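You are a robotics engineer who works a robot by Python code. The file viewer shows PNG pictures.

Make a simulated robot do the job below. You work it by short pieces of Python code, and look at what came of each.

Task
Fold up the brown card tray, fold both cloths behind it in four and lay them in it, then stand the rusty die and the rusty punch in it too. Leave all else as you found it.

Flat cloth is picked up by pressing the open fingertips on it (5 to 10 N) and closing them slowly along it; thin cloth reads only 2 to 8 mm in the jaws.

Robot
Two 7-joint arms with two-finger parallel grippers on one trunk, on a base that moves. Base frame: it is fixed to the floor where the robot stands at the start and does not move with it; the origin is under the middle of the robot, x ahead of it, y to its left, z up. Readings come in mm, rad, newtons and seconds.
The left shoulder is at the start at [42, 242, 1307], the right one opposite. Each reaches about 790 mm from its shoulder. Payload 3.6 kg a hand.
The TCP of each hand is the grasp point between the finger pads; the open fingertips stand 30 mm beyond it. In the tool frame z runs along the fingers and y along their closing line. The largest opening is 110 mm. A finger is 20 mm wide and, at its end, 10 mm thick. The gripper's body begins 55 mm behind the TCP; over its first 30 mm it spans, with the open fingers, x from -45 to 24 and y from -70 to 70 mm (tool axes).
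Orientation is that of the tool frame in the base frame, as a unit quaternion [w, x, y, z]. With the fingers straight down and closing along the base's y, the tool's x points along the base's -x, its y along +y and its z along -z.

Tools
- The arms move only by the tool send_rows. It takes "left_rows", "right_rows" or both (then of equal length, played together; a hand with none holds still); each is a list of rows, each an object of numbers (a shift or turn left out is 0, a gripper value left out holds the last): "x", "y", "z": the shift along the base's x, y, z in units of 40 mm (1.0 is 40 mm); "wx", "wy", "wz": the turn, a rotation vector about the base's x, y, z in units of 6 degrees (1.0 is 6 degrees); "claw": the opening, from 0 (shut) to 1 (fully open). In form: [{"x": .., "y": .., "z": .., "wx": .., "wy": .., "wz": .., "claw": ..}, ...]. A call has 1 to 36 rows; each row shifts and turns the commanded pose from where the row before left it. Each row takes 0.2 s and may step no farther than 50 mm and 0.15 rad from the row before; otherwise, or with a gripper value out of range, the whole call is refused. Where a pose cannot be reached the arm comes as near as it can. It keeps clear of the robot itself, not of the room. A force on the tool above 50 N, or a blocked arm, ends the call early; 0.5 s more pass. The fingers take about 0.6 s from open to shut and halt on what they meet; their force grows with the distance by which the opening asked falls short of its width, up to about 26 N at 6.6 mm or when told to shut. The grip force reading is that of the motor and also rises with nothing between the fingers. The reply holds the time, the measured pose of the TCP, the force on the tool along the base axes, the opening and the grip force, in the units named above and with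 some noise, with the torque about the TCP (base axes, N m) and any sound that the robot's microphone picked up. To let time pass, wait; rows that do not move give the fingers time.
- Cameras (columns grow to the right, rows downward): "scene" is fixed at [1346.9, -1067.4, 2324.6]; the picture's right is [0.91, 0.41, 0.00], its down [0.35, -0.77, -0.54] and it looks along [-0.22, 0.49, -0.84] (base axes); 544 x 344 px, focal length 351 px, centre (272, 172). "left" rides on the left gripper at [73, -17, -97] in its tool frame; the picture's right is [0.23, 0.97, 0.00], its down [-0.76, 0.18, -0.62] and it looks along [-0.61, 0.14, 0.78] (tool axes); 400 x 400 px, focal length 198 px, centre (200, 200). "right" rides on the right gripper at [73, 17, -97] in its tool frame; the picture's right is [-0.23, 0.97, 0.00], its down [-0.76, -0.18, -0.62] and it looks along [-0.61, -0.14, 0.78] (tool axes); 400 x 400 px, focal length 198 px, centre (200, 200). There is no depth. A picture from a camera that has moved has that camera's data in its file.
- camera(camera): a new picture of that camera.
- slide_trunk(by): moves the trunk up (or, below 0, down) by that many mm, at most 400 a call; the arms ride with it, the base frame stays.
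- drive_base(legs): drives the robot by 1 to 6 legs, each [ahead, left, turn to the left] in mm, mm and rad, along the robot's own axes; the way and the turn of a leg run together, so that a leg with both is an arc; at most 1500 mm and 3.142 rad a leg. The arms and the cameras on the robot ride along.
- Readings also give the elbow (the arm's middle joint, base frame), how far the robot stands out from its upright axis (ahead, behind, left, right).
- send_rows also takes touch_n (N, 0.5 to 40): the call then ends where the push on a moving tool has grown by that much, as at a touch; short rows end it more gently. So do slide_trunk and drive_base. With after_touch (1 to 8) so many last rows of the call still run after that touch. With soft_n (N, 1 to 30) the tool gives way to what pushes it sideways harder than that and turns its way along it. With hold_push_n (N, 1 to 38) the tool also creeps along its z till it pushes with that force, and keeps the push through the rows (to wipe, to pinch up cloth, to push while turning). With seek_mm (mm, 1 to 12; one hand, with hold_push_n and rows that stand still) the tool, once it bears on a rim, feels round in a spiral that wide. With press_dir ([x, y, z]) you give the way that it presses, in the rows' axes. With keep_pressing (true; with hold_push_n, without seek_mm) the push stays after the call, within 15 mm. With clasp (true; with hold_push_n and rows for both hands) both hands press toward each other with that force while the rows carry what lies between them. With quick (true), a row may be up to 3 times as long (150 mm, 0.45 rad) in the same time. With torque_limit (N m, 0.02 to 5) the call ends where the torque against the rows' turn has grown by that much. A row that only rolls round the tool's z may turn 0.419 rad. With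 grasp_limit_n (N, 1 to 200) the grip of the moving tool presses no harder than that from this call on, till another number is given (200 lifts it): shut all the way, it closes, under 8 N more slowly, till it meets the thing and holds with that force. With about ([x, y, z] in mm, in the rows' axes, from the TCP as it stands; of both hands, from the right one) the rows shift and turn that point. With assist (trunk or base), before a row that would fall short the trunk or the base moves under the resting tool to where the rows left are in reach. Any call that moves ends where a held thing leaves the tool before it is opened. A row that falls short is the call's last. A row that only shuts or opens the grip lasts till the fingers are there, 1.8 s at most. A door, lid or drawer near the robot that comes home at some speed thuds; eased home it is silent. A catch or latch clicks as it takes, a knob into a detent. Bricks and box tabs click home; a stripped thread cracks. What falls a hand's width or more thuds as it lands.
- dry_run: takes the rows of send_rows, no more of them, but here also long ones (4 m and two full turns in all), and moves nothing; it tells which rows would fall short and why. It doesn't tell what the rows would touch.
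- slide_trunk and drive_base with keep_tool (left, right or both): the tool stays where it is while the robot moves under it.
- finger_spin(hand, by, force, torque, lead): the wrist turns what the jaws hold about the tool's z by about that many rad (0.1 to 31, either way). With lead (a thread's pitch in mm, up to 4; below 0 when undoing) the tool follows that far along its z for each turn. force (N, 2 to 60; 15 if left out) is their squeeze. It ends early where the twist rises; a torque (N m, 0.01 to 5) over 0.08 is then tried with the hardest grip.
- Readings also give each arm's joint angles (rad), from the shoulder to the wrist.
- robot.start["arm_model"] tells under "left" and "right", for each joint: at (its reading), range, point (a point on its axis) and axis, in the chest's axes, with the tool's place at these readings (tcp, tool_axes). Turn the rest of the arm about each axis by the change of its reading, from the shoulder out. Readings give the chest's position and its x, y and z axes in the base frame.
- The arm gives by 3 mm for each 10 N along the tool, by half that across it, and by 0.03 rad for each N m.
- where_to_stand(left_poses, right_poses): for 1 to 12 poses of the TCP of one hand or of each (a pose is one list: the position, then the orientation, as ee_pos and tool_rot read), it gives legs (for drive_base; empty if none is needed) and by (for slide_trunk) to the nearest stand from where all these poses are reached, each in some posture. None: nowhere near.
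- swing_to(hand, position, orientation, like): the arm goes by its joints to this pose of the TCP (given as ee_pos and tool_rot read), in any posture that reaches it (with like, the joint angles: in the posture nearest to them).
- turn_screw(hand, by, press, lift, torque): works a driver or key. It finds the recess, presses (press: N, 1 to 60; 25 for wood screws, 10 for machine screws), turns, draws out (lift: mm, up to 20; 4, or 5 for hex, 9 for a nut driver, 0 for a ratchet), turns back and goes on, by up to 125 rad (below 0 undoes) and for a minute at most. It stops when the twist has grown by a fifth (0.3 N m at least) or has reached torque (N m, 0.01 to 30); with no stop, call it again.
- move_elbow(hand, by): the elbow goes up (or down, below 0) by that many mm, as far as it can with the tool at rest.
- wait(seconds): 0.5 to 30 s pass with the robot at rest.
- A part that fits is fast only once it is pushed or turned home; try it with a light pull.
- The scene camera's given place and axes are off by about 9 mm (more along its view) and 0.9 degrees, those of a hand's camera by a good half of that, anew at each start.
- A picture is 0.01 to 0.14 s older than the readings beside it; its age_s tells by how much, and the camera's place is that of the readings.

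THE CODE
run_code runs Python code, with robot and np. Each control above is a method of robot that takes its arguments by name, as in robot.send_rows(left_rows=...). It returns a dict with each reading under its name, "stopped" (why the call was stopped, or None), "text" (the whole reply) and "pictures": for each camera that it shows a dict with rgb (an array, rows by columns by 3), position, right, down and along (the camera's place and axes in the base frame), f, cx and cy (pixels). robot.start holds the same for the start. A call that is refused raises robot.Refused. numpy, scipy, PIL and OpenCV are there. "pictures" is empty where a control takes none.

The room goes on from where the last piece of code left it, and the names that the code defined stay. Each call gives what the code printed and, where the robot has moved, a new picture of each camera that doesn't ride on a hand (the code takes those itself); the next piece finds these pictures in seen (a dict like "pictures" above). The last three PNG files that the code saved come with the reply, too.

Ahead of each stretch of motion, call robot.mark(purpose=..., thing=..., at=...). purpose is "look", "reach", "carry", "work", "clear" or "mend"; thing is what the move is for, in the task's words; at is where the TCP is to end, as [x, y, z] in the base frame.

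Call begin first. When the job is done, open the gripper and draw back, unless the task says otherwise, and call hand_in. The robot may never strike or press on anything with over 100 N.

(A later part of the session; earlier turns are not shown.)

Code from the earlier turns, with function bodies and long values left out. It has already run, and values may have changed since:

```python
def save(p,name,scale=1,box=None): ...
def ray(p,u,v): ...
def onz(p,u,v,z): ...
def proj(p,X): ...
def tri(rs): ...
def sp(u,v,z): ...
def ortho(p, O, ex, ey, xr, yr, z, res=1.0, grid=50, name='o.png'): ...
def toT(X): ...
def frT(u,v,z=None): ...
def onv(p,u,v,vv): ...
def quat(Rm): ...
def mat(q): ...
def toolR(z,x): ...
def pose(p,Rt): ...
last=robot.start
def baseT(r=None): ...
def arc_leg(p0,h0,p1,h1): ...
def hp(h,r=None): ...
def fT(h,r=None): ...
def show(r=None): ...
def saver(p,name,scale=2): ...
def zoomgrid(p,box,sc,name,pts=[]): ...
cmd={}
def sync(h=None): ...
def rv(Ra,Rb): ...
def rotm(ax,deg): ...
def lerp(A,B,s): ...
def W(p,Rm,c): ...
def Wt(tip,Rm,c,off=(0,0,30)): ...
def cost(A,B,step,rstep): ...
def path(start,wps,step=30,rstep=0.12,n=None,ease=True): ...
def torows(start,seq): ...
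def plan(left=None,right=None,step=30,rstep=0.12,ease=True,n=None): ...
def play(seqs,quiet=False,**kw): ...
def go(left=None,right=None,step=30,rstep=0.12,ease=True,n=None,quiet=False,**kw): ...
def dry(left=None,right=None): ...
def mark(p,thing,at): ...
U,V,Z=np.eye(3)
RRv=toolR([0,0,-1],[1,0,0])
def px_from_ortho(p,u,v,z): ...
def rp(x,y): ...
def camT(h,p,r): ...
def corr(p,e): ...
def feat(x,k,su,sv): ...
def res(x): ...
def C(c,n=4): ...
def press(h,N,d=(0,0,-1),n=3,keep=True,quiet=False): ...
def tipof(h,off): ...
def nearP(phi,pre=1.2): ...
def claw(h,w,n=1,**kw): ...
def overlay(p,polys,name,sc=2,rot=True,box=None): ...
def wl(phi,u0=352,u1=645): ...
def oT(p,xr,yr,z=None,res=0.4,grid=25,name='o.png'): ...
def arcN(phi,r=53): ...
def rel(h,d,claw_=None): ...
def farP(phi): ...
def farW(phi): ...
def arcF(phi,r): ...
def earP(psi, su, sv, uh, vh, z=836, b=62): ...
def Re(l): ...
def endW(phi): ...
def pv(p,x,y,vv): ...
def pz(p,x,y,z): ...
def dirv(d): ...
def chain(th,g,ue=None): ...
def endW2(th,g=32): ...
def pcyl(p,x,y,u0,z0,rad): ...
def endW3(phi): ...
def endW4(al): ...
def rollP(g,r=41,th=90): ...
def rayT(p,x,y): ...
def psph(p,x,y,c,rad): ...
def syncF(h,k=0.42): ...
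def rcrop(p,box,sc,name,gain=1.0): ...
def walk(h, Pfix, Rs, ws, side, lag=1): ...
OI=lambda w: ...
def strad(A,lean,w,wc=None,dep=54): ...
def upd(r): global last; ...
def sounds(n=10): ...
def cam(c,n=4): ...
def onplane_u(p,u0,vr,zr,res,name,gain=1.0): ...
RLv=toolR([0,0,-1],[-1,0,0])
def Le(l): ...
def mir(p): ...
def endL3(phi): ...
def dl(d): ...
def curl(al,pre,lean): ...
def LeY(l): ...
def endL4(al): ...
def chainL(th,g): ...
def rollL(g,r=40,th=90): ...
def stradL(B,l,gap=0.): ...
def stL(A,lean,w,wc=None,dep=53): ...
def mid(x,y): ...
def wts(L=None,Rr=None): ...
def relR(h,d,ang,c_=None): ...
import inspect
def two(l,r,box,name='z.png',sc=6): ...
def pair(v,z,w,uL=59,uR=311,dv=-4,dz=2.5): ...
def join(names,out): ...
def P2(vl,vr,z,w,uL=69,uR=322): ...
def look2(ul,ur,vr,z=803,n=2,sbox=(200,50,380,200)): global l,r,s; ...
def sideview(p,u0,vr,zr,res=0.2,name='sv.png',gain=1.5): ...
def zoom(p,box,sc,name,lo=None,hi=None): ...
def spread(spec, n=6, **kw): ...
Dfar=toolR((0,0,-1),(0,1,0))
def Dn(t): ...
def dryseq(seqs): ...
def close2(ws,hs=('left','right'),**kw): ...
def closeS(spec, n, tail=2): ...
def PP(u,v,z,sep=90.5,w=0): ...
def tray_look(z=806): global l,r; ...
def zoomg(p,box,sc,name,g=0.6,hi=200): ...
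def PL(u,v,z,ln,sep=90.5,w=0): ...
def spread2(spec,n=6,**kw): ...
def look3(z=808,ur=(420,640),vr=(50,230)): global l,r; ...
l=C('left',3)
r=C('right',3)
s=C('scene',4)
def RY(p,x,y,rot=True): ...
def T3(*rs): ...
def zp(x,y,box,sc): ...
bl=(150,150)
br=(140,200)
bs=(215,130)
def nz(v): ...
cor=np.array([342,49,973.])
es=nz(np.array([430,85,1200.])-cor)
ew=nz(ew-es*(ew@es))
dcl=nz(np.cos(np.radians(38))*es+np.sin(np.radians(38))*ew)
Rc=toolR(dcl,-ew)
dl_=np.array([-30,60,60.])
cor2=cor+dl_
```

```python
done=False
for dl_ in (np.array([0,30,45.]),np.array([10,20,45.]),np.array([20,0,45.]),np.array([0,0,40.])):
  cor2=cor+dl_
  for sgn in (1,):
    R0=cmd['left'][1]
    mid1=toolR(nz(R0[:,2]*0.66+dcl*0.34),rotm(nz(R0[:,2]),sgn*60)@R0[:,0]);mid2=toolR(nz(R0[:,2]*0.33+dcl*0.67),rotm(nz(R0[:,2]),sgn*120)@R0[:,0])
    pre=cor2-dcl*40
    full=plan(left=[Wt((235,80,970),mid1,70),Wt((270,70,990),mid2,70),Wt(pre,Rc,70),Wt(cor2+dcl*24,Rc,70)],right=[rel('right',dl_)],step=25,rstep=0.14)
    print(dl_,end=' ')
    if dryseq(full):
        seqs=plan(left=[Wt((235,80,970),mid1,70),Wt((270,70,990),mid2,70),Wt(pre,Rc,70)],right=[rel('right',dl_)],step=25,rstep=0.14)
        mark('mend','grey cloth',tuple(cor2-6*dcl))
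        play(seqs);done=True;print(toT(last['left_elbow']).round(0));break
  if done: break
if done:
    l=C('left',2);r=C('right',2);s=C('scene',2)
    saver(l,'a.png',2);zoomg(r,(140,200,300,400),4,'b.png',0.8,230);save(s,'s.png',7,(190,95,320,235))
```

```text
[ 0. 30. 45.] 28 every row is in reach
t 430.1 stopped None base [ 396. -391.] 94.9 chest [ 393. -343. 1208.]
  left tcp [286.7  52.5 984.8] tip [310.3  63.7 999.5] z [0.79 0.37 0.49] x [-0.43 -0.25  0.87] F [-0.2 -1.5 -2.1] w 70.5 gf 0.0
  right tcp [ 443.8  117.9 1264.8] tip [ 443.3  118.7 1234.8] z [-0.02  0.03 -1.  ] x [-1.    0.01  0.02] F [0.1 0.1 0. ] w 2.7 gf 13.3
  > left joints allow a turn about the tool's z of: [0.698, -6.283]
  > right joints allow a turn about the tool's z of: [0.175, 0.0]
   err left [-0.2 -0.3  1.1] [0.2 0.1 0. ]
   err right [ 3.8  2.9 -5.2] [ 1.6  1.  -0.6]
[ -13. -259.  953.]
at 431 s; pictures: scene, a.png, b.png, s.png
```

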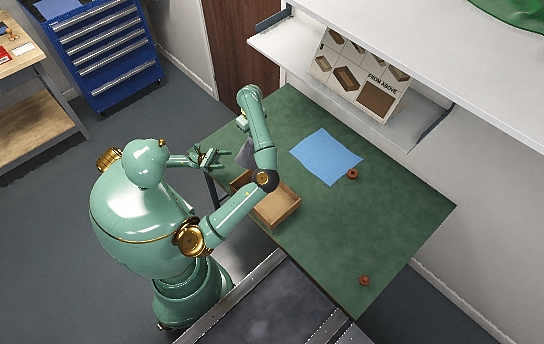

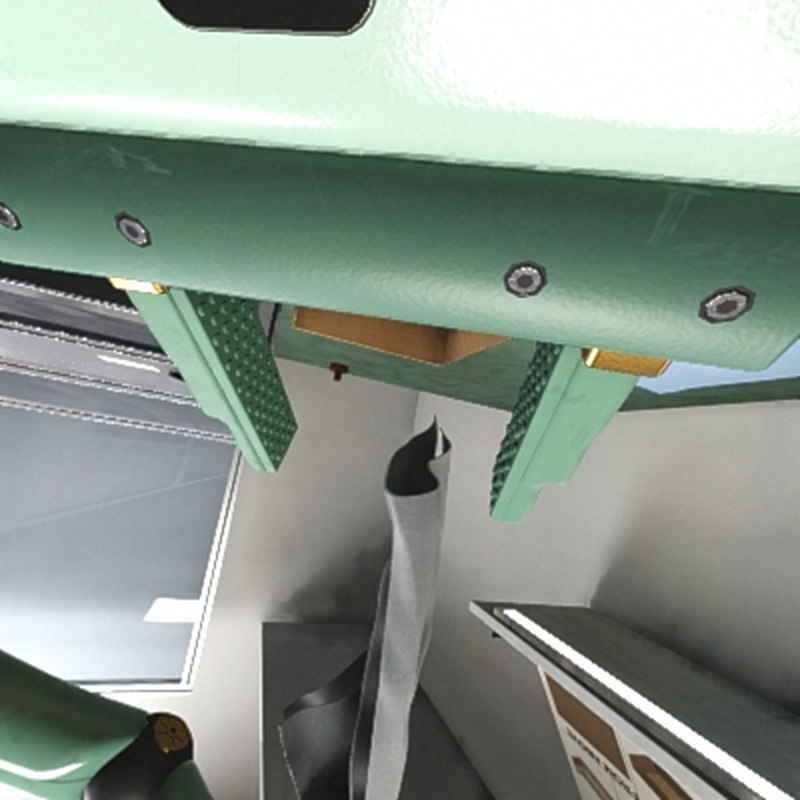

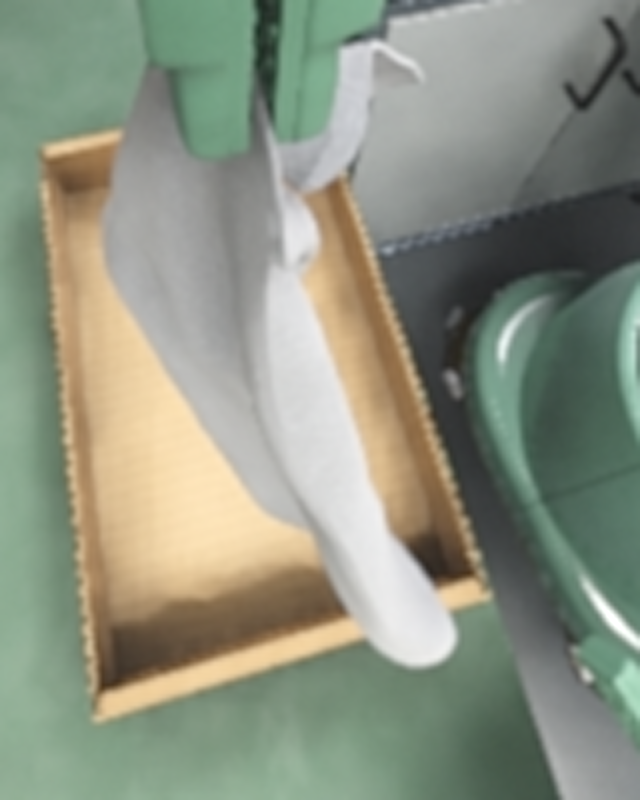

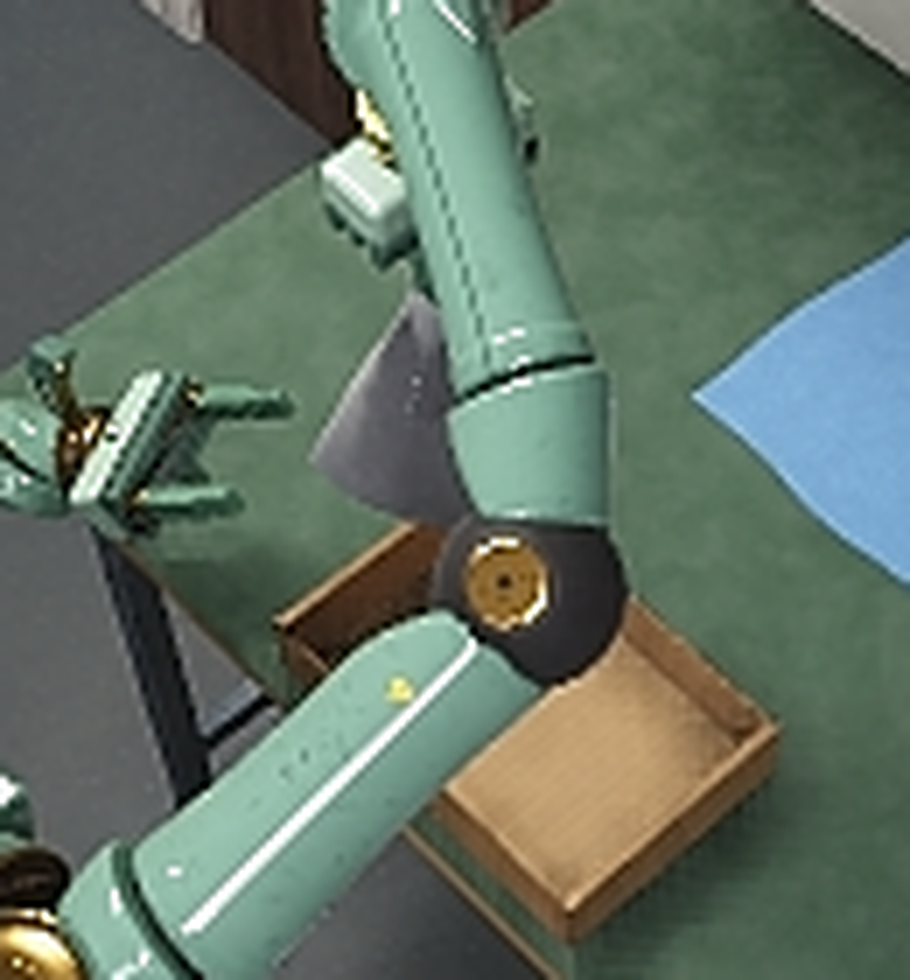

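```python
X,e=T3(RY(l,203,247.5),RY(r,245,366));print(X,e,cor2)
sync('right')
tipc=X+dcl*22+np.array([0,0,0])
mark('mend','grey cloth',tuple(tipc-30*dcl))
go(left=[Wt(tipc,Rc,56)],step=16,quiet=True)
upd(robot.send_rows(left_rows=[dict(claw=float(w/110),z=-0.002) for w in (36,18,0,0)],grasp_limit_n=10));cmd['left']=(cmd['left'][0],cmd['left'][1],0.);show()
l=C('left',2);r=C('right',2);s=C('scene',2)
saver(l,'a.png',2);zoomg(r,(140,200,300,400),4,'b.png',0.8,230);save(s,'s.png',7,(190,95,320,235))
```

```text
[ 346.    86.9 1009. ] [0.4 0.4] [ 342.   79. 1018.]
t 436.5 stopped None base [ 396. -391.] 94.9 chest [ 393. -343. 1208.]
  left tcp [ 339.2   83.5 1005.7] tip [ 362.8   94.8 1020.4] z [0.79 0.38 0.49] x [-0.43 -0.24  0.87] F [-0.1 -0.9 -1.8] w 2.9 gf 11.2
  right tcp [ 444.   118.2 1264.6] tip [ 443.5  118.9 1234.6] z [-0.02  0.03 -1.  ] x [-1.    0.01  0.02] F [ 0.2  0.1 -0.3] w 2.7 gf 13.0
  > left joints allow a turn about the tool's z of: [0.698, -6.283]
at 437 s; pictures: scene, a.png, b.png, s.png
```

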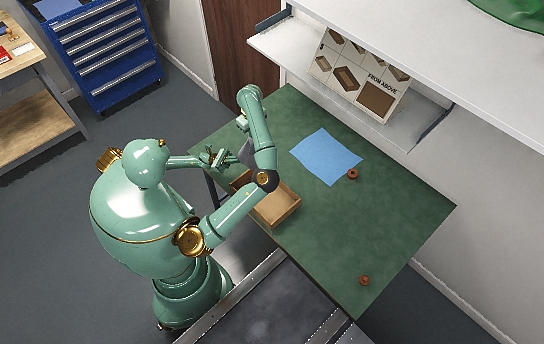

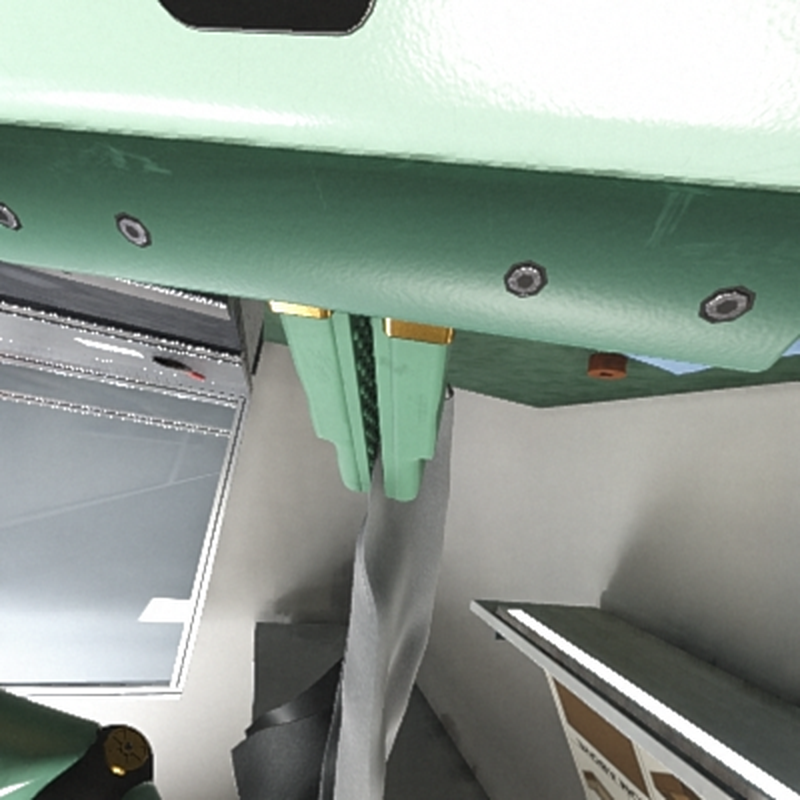

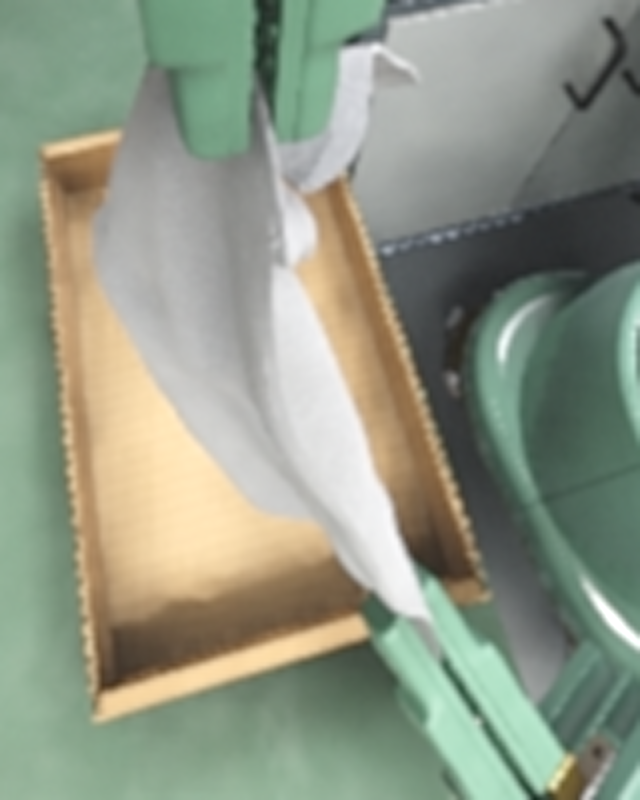

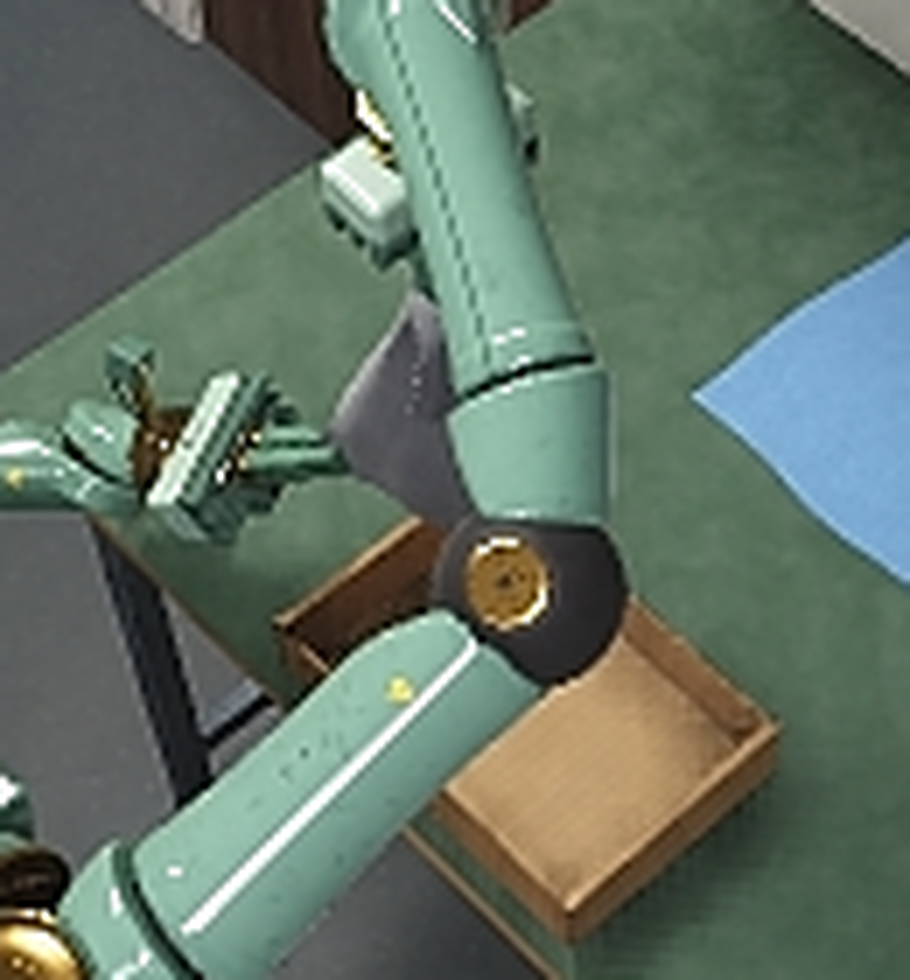

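```python
nrm=Rc[:,1].copy()
def inpl(deg): 
    Q=rotm(nrm,deg)
    return Q@Rc
print(inpl(30)[:,2],inpl(-30)[:,2])
sg=1 if inpl(30)[2,2]<Rc[2,2] else -1
RR0=rotm(Z,90)@Dfar
def lean(Rm,deg): return rotm(V,deg)@Rm
print(lean(RR0,40)[:,2])
pl=[np.array(p) for p in [(330,95,1085),(305,105,1150),(300,115,1180)]]
pr=[np.array(p) for p in [(505,135,1195),(515,150,1120),(455,150,1030)]]
print([round(np.linalg.norm(a_-b_)) for a_,b_ in zip(pl,pr)])
seqs=plan(left=[Wt(pl[0],inpl(sg*35),0),Wt(pl[1],inpl(sg*70),0),Wt(pl[2],inpl(sg*95),0)],
          right=[Wt(pr[0],lean(rotm(Z,-10)@RR0,25),0),Wt(pr[1],lean(rotm(Z,-10)@RR0,50),0),Wt(pr[2],lean(rotm(Z,-10)@RR0,70),0)],step=20)
def tipd(seqs): return [round(np.linalg.norm((a_[0]+30*a_[1][:,2])-(b_[0]+30*b_[1][:,2]))) for a_,b_ in zip(seqs['left'],seqs['right'])]
print(tipd(seqs));dryseq(seqs)
```

```text
[0.46832503 0.2035593  0.85978793] [ 0.89500967  0.44589744 -0.01154005]
[-0.64278761  0.         -0.76604444]
[211, 217, 219]
[225, 216, 210, 208, 211, 205, 199, 198, 202, 204, 203, 203, 204, 208, 214, 219]
16 every row is in reach
at 437 s; pictures: scene
```

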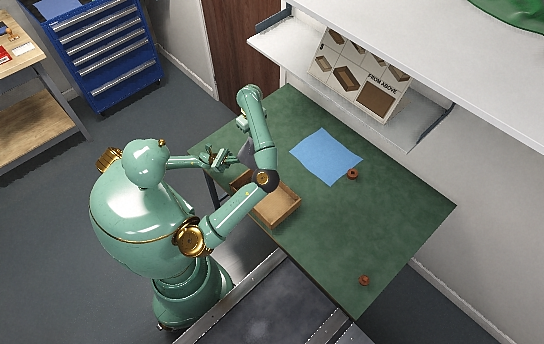

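```python
mark('mend','grey cloth',(290,110,1207))
play(seqs)
l=C('left',1);r=C('right',1);s=C('scene',2)
saver(l,'a.png',2);saver(r,'b.png',2);save(s,'s.png',7,(190,95,320,235))
```

```text
t 440.1 stopped None base [ 396. -391.] 94.9 chest [ 393. -343. 1208.]
  left tcp [ 288.5  108.5 1208.2] tip [ 299.2  114.6 1180.8] z [ 0.36  0.2  -0.91] x [0.82 0.39 0.41] F [ 0.3 -0.1 -0.6] w 2.9 gf 11.0
  right tcp [ 482.5  148.2 1039.5] tip [ 454.3  148.  1029.2] z [-0.94 -0.01 -0.34] x [-0.34  0.17  0.92] F [-0.7  0.5  0.5] w 2.7 gf 13.3
  > left joints allow a turn about the tool's z of: [2.443, -3.84]
  > right joints allow a turn about the tool's z of: [6.283, -0.175]
   err left [-0.8 -0.2  0.9] [-0.3  0.  -0.2]
   err right [-0.7 -1.8 -0.8] [-0.1 -0.1  0.3]
at 440 s; pictures: scene, a.png, b.png, s.png
```

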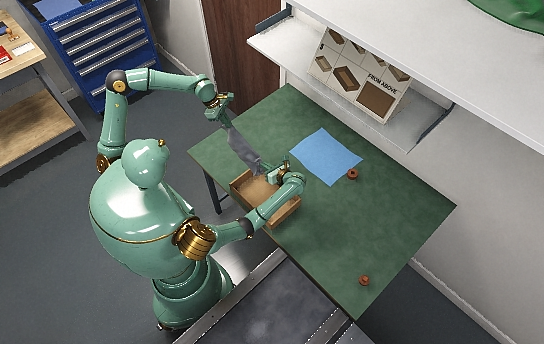

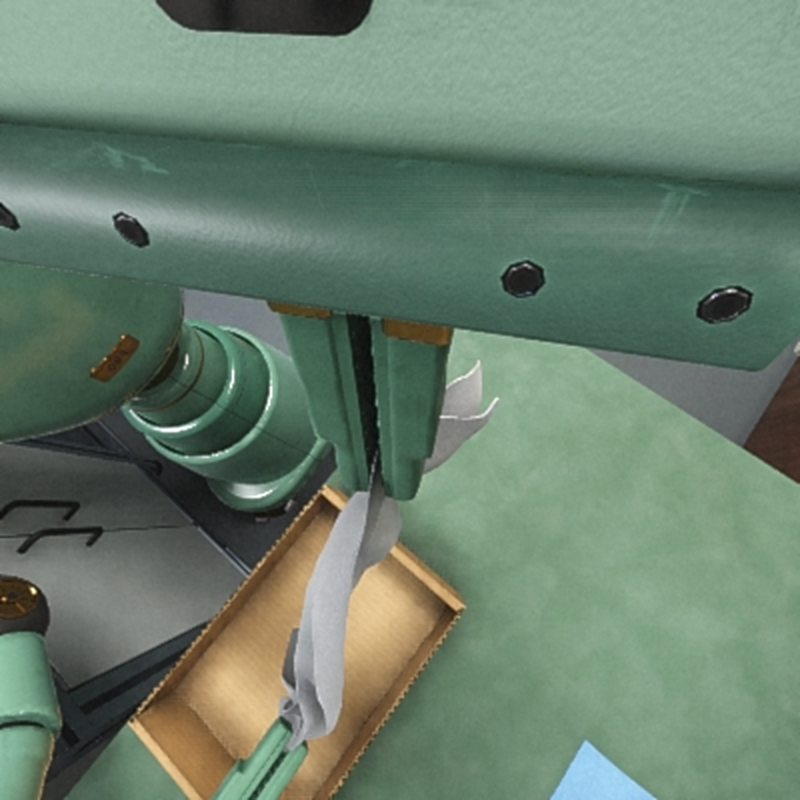

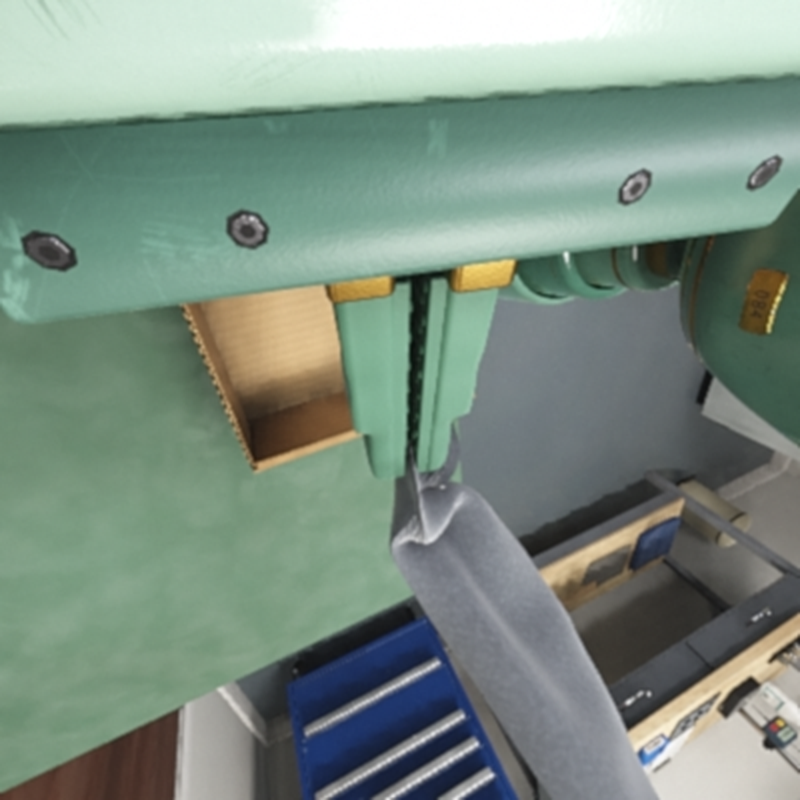

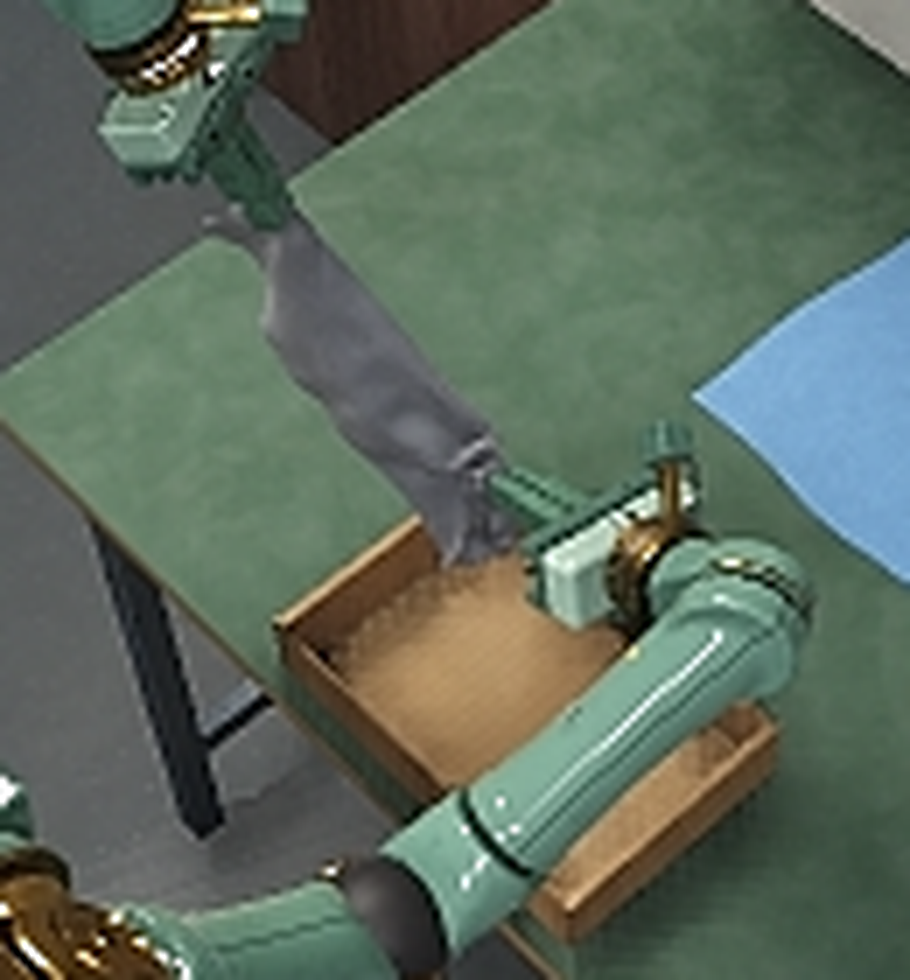

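```python
RLf=lean(RLv,-28);RRf=lean(RRv,45);print(RLf[:,2],RLf[:,0],RRf[:,2],RRf[:,0])
def rollpath(R0,R1,sgn,n=3):
    # orientations from R0 to R1: the tool axis goes the short way, the roll the way of sgn
    z0,z1=R0[:,2],R1[:,2];ax=np.cross(z0,z1);an=np.degrees(np.arccos(np.clip(z0@z1,-1,1)));ax=nz(ax) if an>1e-3 else U
    Ra=rotm(ax,an)@R0;ro=np.degrees(np.arctan2(R1[:,0]@Ra[:,1],R1[:,0]@Ra[:,0]))
    if ro*sgn<0: ro+=360*sgn
    return [rotm(ax,an*k/n)@R0@rotm(Z,ro*k/n) for k in range(1,n+1)],ro
Ls,ro1=rollpath(cmd['left'][1],RLf,-1);Rs_,ro2=rollpath(cmd['right'][1],RRf,1);print(ro1,ro2)
claw('right',50)
seqs=plan(left=[Wt((300,115,1185),Ls[0],0),Wt((310,112,1185),Ls[1],0),Wt((320,110,1185),Ls[2],0)],
          right=[Wt((520,140,1065),Rs_[0],60),Wt((535,120,1125),Rs_[1],70),Wt((505,110,1185),Rs_[2],80)],step=20,rstep=0.14)
if dryseq(seqs):
    mark('mend','grey cloth',(525,110,1206))
    play(seqs)
    upd(robot.wait(seconds=1.0))
    l=C('left',1);r=C('right',1);s=C('scene',2)
    saver(l,'a.png',2);saver(r,'b.png',2);save(s,'s.png',7,(190,95,320,235))
```

```text
[ 0.46947156  0.         -0.88294759] [-0.88294759  0.         -0.46947156] [-0.70710678  0.         -0.70710678] [ 0.70710678  0.         -0.70710678]
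-156.89964966358875 169.99999999999997
23 every row is in reach
t 447.3 stopped None base [ 396. -391.] 94.9 chest [ 393. -343. 1207.]
  left tcp [ 306.   109.2 1212.4] tip [ 320.1  109.3 1186. ] z [ 0.47  0.   -0.88] x [-0.88  0.01 -0.47] F [-0.  -0.8  0. ] w 2.9 gf 11.0
  right tcp [ 526.6  109.  1205.4] tip [ 505.2  109.2 1184.3] z [-0.71  0.01 -0.7 ] x [ 0.7   0.   -0.71] F [0.2 0.6 0. ] w 78.3 gf 0.1
  > left joints allow a turn about the tool's z of: [4.887, -1.396]
  > right joints allow a turn about the tool's z of: [3.491, -3.84]
   err left [ 0.1 -0.8  0.9] [ 0.2 -0.2 -0.2]
   err right [ 0.3 -1.  -0.8] [ 0.5  0.3 -0.1]
at 449 s; pictures: scene, a.png, b.png, s.png
```

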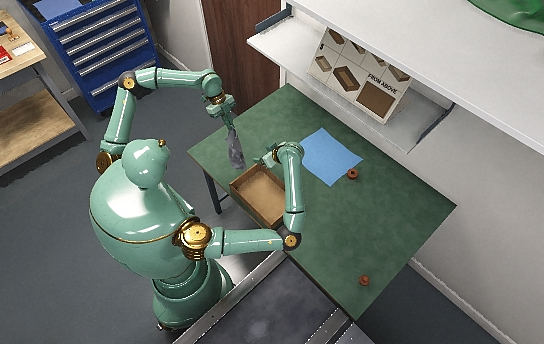

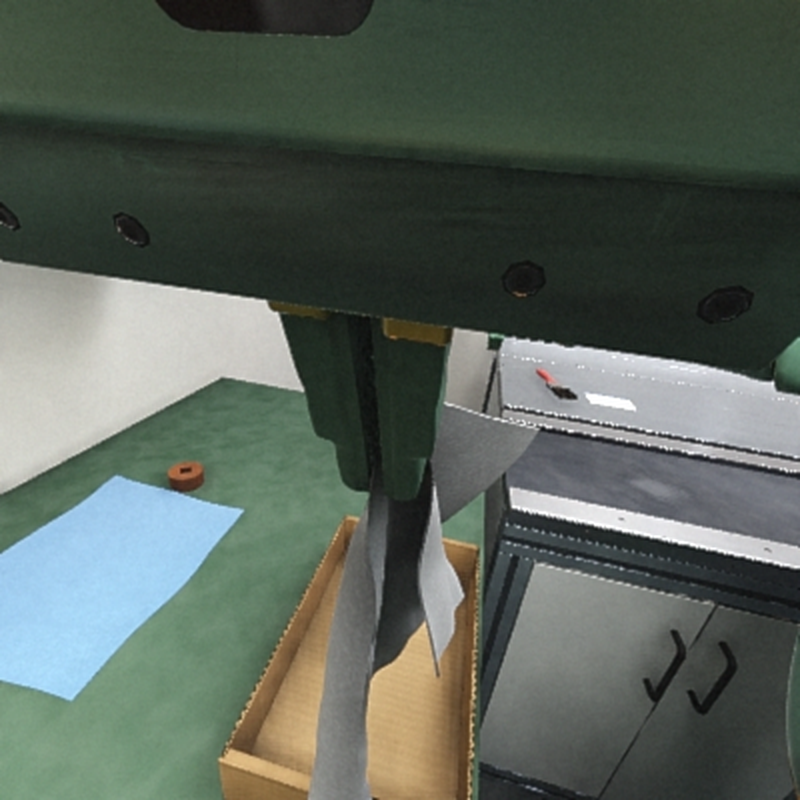

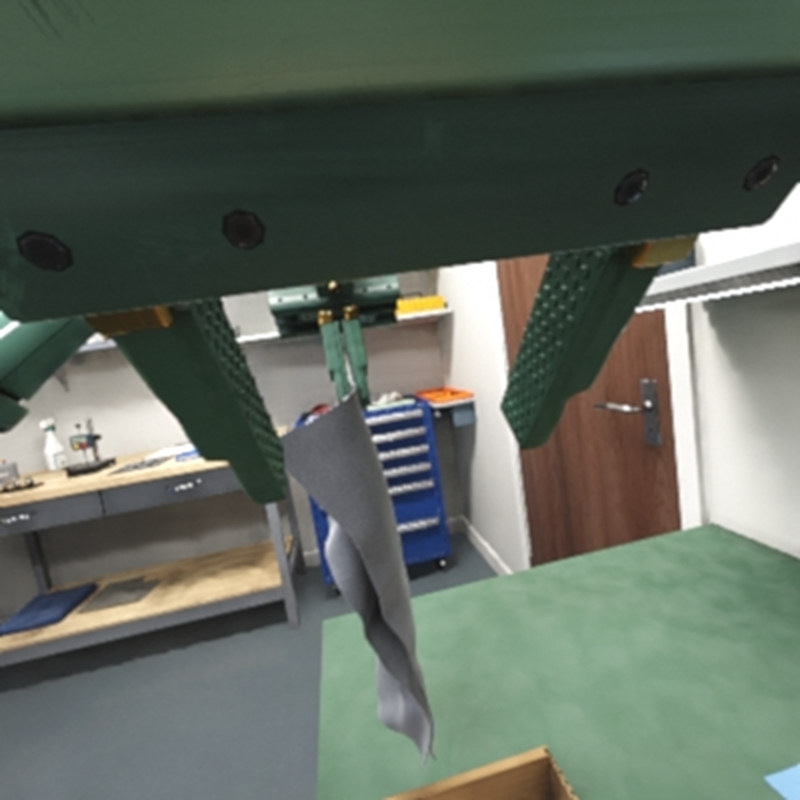

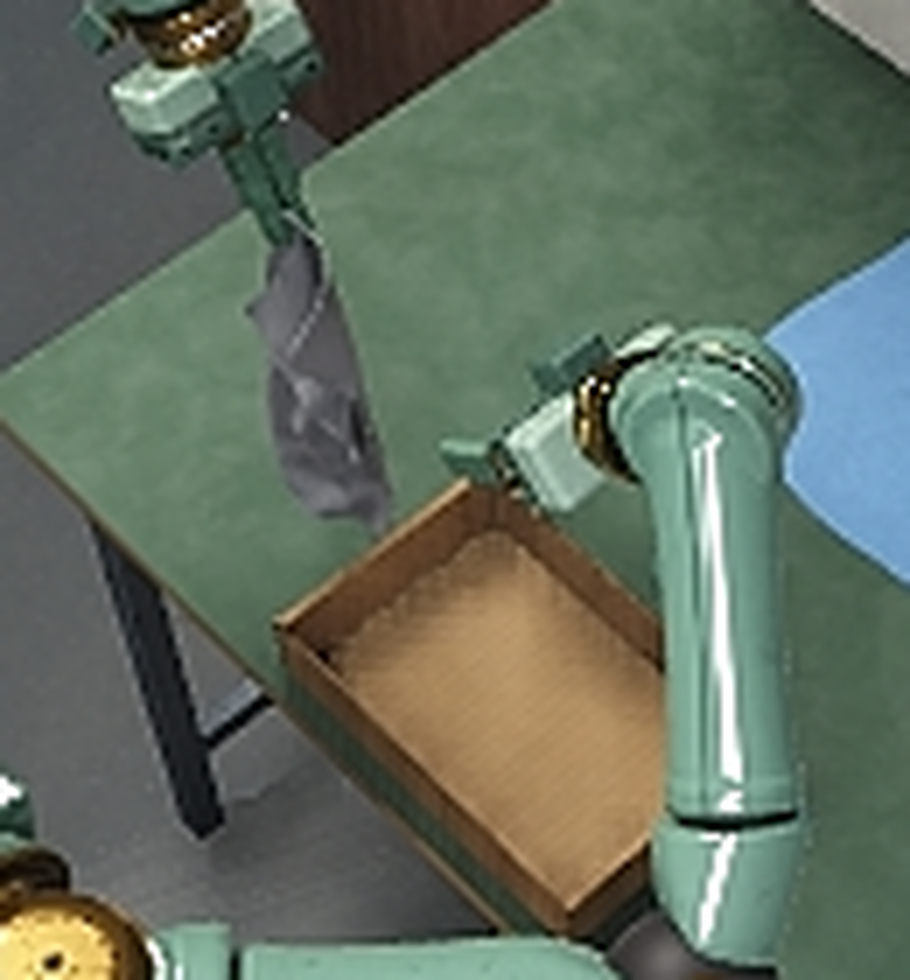

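```python
l=C('left',4);r=C('right',4);s=C('scene',6)
zoomg(l,(130,180,300,400),4.5,'a.png',0.8,230) if False else zoomg(l,(130,180,300,400),4,'a.png',0.8,230)
zoomg(r,(120,180,240,395),5,'b.png',0.7,200);save(s,'s.png',16,(215,118,255,178))
print('far corner',T3(RY(l,270,214),RY(r,141,219)))
print('near corner',T3(RY(l,219,338),RY(s,225.5,139.3,False)))
```

```text
far corner (array([ 387.8,   50.9, 1180.3]), array([3.1, 3.1]))
near corner (array([ 298.3,   79.7, 1123.2]), array([0.4, 0.4]))
at 449 s; pictures: a.png, b.png, s.png
```

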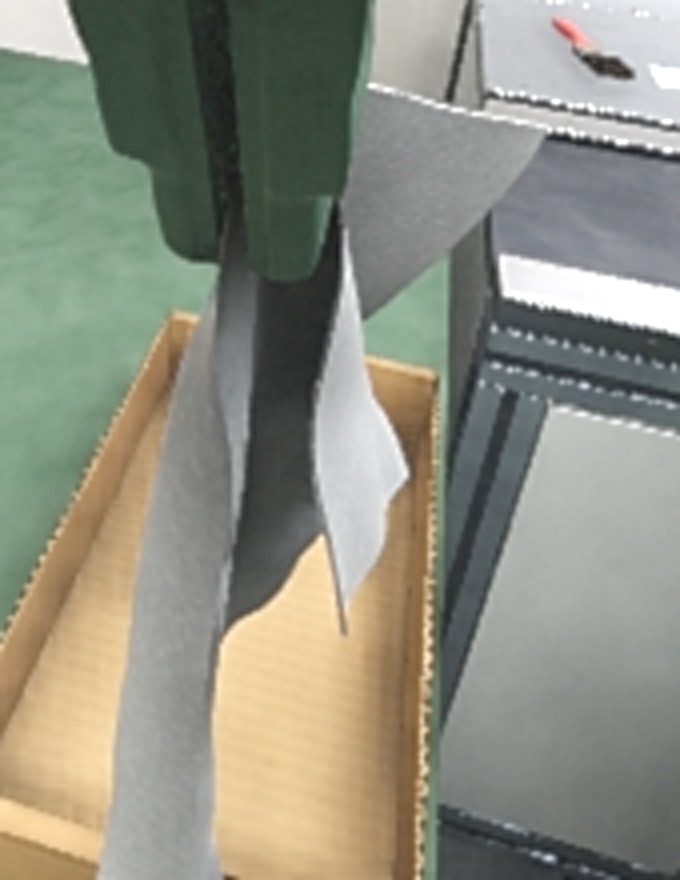

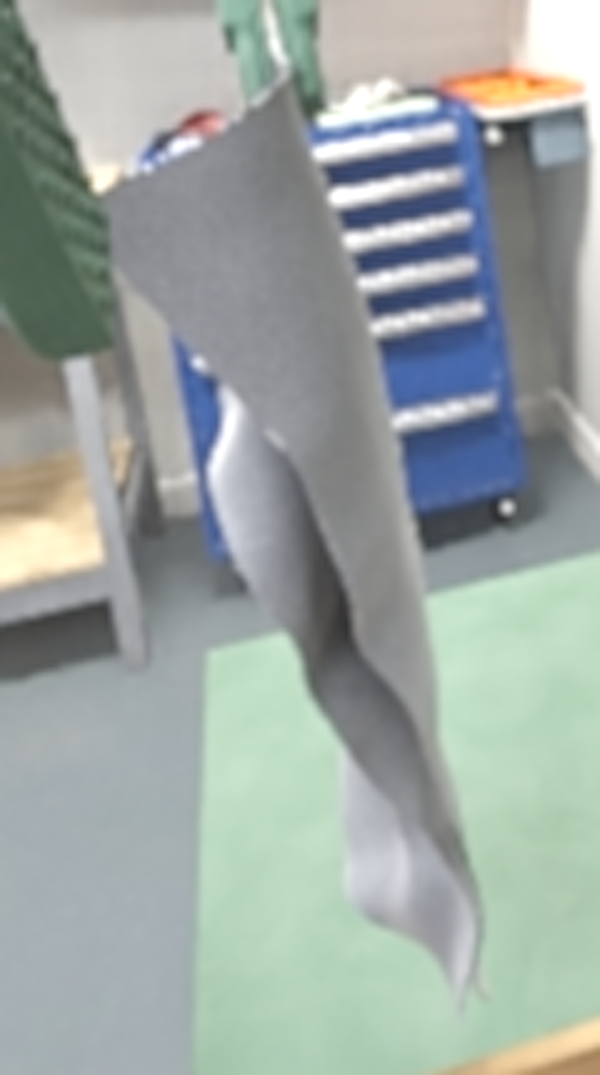

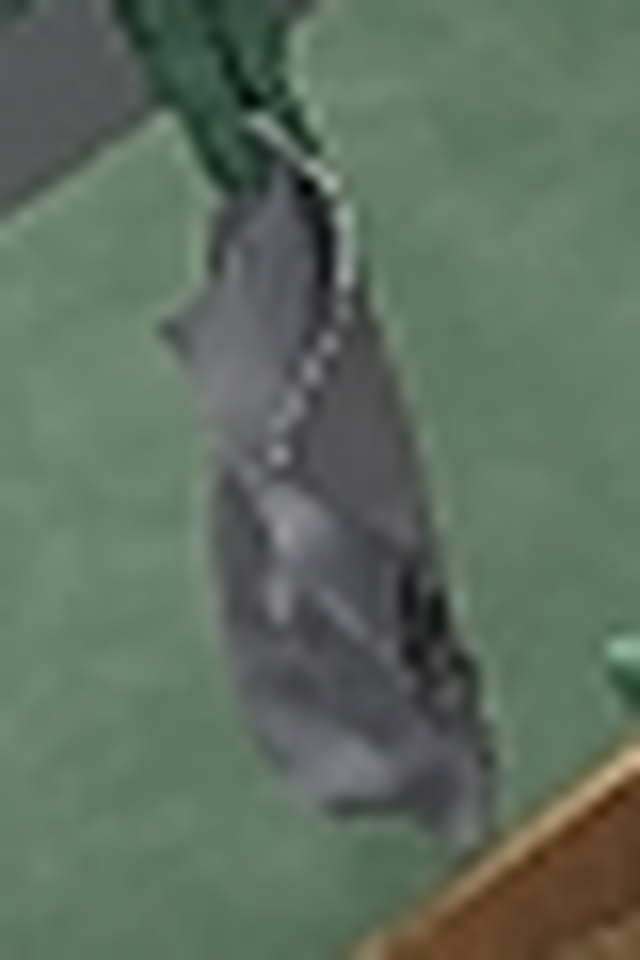

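```python
import inspect,time
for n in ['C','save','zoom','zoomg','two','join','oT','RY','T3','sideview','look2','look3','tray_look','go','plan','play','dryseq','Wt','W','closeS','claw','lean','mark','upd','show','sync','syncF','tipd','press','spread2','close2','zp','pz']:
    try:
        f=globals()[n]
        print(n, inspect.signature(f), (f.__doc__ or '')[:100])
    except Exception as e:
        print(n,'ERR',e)
show() if False else None
ps=C('scene'); pl=C('left'); pr=C('right')
print(type(ps))
```

```text
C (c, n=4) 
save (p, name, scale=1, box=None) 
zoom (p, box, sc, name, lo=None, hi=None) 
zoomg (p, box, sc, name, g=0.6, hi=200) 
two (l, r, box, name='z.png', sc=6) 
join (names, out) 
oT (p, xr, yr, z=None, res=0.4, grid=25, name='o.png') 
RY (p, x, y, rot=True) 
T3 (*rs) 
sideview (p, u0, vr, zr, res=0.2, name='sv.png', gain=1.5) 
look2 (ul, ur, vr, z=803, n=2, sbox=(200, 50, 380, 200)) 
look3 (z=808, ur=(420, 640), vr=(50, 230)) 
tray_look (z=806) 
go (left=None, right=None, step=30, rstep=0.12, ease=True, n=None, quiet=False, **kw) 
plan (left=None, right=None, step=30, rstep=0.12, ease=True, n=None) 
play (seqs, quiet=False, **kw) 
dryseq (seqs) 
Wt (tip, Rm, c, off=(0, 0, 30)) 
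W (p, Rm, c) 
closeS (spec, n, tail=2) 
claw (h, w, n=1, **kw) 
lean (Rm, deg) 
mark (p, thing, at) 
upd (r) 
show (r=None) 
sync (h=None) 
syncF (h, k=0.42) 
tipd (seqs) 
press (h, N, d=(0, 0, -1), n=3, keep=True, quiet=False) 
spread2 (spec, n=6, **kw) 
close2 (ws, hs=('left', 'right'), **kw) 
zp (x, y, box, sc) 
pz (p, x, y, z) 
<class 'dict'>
at 449 s; pictures: none, as the robot has not moved
```

```python
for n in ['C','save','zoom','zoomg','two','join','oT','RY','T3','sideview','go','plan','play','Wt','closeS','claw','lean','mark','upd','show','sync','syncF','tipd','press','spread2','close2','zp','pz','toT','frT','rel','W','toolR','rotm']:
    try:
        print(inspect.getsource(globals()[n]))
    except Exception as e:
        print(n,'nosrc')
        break
save(ps,'s.png',4,(180,40,420,220))
from PIL import Image
Image.fromarray(np.rot90(pl['rgb'],2)).resize((800,800),Image.LANCZOS).save('l.png')
Image.fromarray(np.rot90(pr['rgb'],2)).resize((800,800),Image.LANCZOS).save('r.png')
```

```text
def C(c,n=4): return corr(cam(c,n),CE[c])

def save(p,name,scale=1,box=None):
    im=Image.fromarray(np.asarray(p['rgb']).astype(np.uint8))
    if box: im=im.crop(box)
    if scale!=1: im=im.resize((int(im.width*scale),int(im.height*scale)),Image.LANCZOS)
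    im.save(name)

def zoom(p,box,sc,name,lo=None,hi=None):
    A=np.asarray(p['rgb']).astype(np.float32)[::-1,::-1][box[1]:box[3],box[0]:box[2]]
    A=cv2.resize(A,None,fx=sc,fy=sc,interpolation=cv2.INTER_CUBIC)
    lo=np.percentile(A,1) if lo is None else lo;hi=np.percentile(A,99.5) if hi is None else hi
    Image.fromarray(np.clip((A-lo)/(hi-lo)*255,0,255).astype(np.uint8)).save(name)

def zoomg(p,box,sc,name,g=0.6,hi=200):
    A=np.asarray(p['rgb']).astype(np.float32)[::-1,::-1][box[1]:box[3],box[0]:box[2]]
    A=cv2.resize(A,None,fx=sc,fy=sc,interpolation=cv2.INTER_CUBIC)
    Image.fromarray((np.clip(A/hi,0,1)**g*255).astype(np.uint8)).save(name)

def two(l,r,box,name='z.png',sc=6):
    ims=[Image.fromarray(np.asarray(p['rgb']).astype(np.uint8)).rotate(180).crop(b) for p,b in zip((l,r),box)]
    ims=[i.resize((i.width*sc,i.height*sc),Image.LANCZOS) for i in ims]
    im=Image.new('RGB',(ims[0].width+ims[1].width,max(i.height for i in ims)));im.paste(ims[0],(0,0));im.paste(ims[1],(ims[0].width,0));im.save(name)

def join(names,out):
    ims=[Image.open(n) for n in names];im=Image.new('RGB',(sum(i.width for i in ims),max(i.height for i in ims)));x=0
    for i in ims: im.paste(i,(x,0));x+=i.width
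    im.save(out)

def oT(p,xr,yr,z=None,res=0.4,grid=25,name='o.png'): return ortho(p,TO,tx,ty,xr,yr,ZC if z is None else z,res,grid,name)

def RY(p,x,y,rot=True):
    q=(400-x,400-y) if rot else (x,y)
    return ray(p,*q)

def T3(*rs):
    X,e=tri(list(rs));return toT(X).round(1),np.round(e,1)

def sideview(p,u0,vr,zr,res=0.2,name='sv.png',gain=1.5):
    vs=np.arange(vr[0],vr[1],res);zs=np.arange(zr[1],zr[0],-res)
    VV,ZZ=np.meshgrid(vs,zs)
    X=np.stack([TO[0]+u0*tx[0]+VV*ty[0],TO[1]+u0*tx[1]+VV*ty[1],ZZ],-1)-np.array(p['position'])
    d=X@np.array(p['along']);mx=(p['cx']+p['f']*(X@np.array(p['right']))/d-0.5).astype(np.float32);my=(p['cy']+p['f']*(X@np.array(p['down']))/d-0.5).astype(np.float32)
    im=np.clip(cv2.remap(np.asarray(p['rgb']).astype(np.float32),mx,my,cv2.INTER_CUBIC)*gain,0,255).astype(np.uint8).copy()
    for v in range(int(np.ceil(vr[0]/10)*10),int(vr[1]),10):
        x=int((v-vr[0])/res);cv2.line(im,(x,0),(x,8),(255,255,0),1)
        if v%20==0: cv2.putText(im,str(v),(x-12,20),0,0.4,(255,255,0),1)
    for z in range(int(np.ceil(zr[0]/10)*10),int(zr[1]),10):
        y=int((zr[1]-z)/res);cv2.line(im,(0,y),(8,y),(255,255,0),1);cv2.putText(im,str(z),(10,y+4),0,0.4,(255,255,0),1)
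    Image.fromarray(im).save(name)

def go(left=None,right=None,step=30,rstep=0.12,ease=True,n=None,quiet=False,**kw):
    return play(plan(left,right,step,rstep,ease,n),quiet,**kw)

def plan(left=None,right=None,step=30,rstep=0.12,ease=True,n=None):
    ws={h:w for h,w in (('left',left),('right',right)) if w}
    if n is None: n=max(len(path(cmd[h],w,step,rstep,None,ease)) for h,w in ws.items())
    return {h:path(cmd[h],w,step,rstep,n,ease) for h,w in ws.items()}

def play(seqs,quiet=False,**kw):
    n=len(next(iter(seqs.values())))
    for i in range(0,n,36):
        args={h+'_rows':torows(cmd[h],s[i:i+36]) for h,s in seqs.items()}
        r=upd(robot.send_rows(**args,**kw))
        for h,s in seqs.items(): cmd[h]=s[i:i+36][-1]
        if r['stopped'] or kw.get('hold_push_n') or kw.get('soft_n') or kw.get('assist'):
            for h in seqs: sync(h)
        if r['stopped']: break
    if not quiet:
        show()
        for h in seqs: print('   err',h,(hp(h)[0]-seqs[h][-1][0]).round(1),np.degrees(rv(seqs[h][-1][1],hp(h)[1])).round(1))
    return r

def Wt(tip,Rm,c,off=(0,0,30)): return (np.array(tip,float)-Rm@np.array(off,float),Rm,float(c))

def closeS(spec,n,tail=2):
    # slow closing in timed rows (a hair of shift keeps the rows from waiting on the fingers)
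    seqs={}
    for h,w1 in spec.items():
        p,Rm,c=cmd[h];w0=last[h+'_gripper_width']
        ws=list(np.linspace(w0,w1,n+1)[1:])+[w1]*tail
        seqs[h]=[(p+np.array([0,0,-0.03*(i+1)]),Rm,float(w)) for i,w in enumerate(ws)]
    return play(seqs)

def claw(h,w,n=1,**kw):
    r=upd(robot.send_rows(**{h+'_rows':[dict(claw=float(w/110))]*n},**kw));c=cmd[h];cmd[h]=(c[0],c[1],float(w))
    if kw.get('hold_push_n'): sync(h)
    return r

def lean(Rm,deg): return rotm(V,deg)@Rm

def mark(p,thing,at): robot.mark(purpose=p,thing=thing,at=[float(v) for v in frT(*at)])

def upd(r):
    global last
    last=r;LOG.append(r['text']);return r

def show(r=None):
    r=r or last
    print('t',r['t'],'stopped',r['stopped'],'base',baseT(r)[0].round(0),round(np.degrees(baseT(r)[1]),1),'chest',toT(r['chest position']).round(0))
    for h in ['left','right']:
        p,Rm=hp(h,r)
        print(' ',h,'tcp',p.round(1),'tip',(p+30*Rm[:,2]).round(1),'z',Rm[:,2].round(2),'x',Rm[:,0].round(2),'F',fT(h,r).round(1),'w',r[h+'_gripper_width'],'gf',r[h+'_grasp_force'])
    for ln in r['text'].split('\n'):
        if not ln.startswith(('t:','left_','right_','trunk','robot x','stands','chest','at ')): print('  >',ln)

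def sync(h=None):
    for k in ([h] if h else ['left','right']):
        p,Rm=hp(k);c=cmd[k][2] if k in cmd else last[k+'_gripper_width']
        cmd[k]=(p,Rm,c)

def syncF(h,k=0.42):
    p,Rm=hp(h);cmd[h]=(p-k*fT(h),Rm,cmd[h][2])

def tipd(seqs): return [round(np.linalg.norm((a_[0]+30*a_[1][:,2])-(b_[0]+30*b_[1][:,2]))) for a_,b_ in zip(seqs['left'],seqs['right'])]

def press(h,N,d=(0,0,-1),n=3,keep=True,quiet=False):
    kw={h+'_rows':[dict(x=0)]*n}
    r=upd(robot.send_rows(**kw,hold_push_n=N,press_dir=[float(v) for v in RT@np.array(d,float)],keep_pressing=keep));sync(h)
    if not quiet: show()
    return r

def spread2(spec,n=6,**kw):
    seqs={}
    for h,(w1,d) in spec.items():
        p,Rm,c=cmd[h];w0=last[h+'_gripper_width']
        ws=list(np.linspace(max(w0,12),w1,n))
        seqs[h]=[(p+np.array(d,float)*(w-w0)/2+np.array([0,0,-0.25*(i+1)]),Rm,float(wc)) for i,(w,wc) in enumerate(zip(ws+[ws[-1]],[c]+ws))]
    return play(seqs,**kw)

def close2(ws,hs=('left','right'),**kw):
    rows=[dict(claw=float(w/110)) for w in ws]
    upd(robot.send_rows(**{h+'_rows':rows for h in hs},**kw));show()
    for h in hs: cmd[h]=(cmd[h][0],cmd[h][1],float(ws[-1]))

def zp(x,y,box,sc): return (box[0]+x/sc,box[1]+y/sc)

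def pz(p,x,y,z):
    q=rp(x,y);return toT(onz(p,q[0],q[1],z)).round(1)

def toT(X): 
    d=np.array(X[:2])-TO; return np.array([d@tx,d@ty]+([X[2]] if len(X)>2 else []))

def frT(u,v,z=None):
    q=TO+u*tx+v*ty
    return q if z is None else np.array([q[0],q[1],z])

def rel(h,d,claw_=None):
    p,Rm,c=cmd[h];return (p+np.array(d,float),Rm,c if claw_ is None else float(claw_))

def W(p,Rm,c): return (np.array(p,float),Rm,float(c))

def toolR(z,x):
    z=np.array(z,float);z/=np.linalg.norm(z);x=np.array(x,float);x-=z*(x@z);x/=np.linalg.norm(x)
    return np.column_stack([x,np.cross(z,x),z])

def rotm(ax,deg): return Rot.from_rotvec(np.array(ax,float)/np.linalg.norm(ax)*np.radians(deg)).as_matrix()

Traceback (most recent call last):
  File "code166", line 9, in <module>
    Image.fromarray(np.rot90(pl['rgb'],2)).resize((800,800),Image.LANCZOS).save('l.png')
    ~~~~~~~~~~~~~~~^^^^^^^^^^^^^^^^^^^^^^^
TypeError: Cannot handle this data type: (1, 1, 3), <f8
at 449 s; pictures: s.png
```

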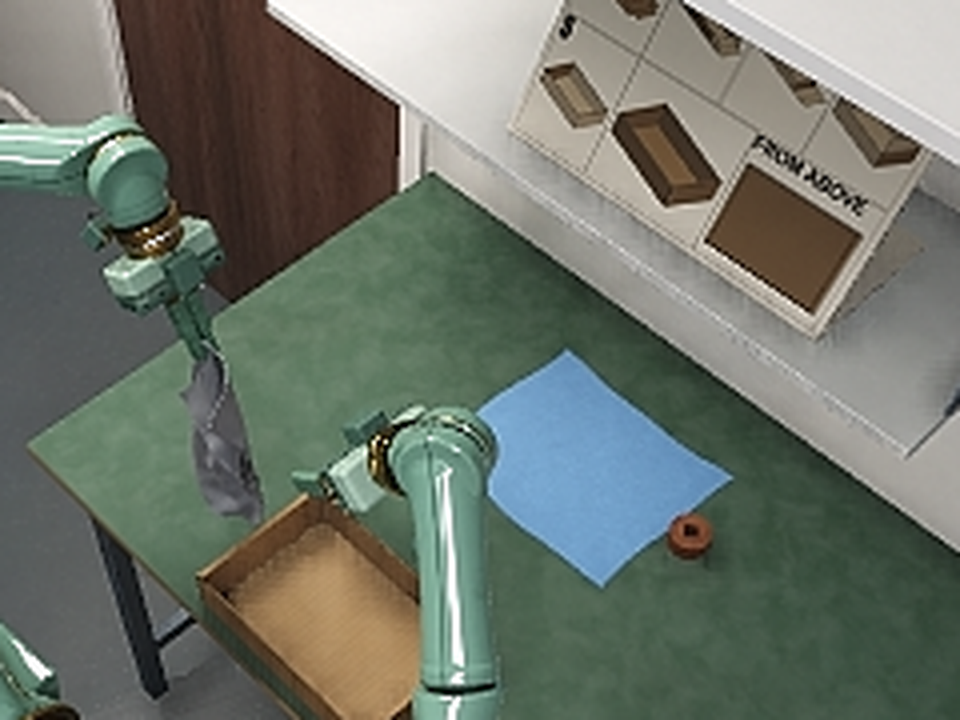

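```python
zoomg(pl,(0,0,400,400),2.2,'l.png',0.7,220)
zoomg(pr,(0,0,400,400),2.2,'r.png',0.7,220)
save(ps,'s.png',10,(205,100,285,185))
show()
```

```text
t 448.3 stopped None base [ 396. -391.] 94.9 chest [ 393. -343. 1207.]
  left tcp [ 305.5  109.2 1212.9] tip [ 319.7  109.3 1186.5] z [ 0.47  0.   -0.88] x [-0.88  0.01 -0.47] F [ 0.2 -0.7  0. ] w 2.9 gf 11.1
  right tcp [ 526.4  109.  1205.4] tip [ 505.1  109.3 1184.3] z [-0.71  0.01 -0.7 ] x [ 0.7   0.   -0.71] F [-0.1  0.3 -0.2] w 78.3 gf 0.1
at 449 s; pictures: l.png, r.png, s.png
```

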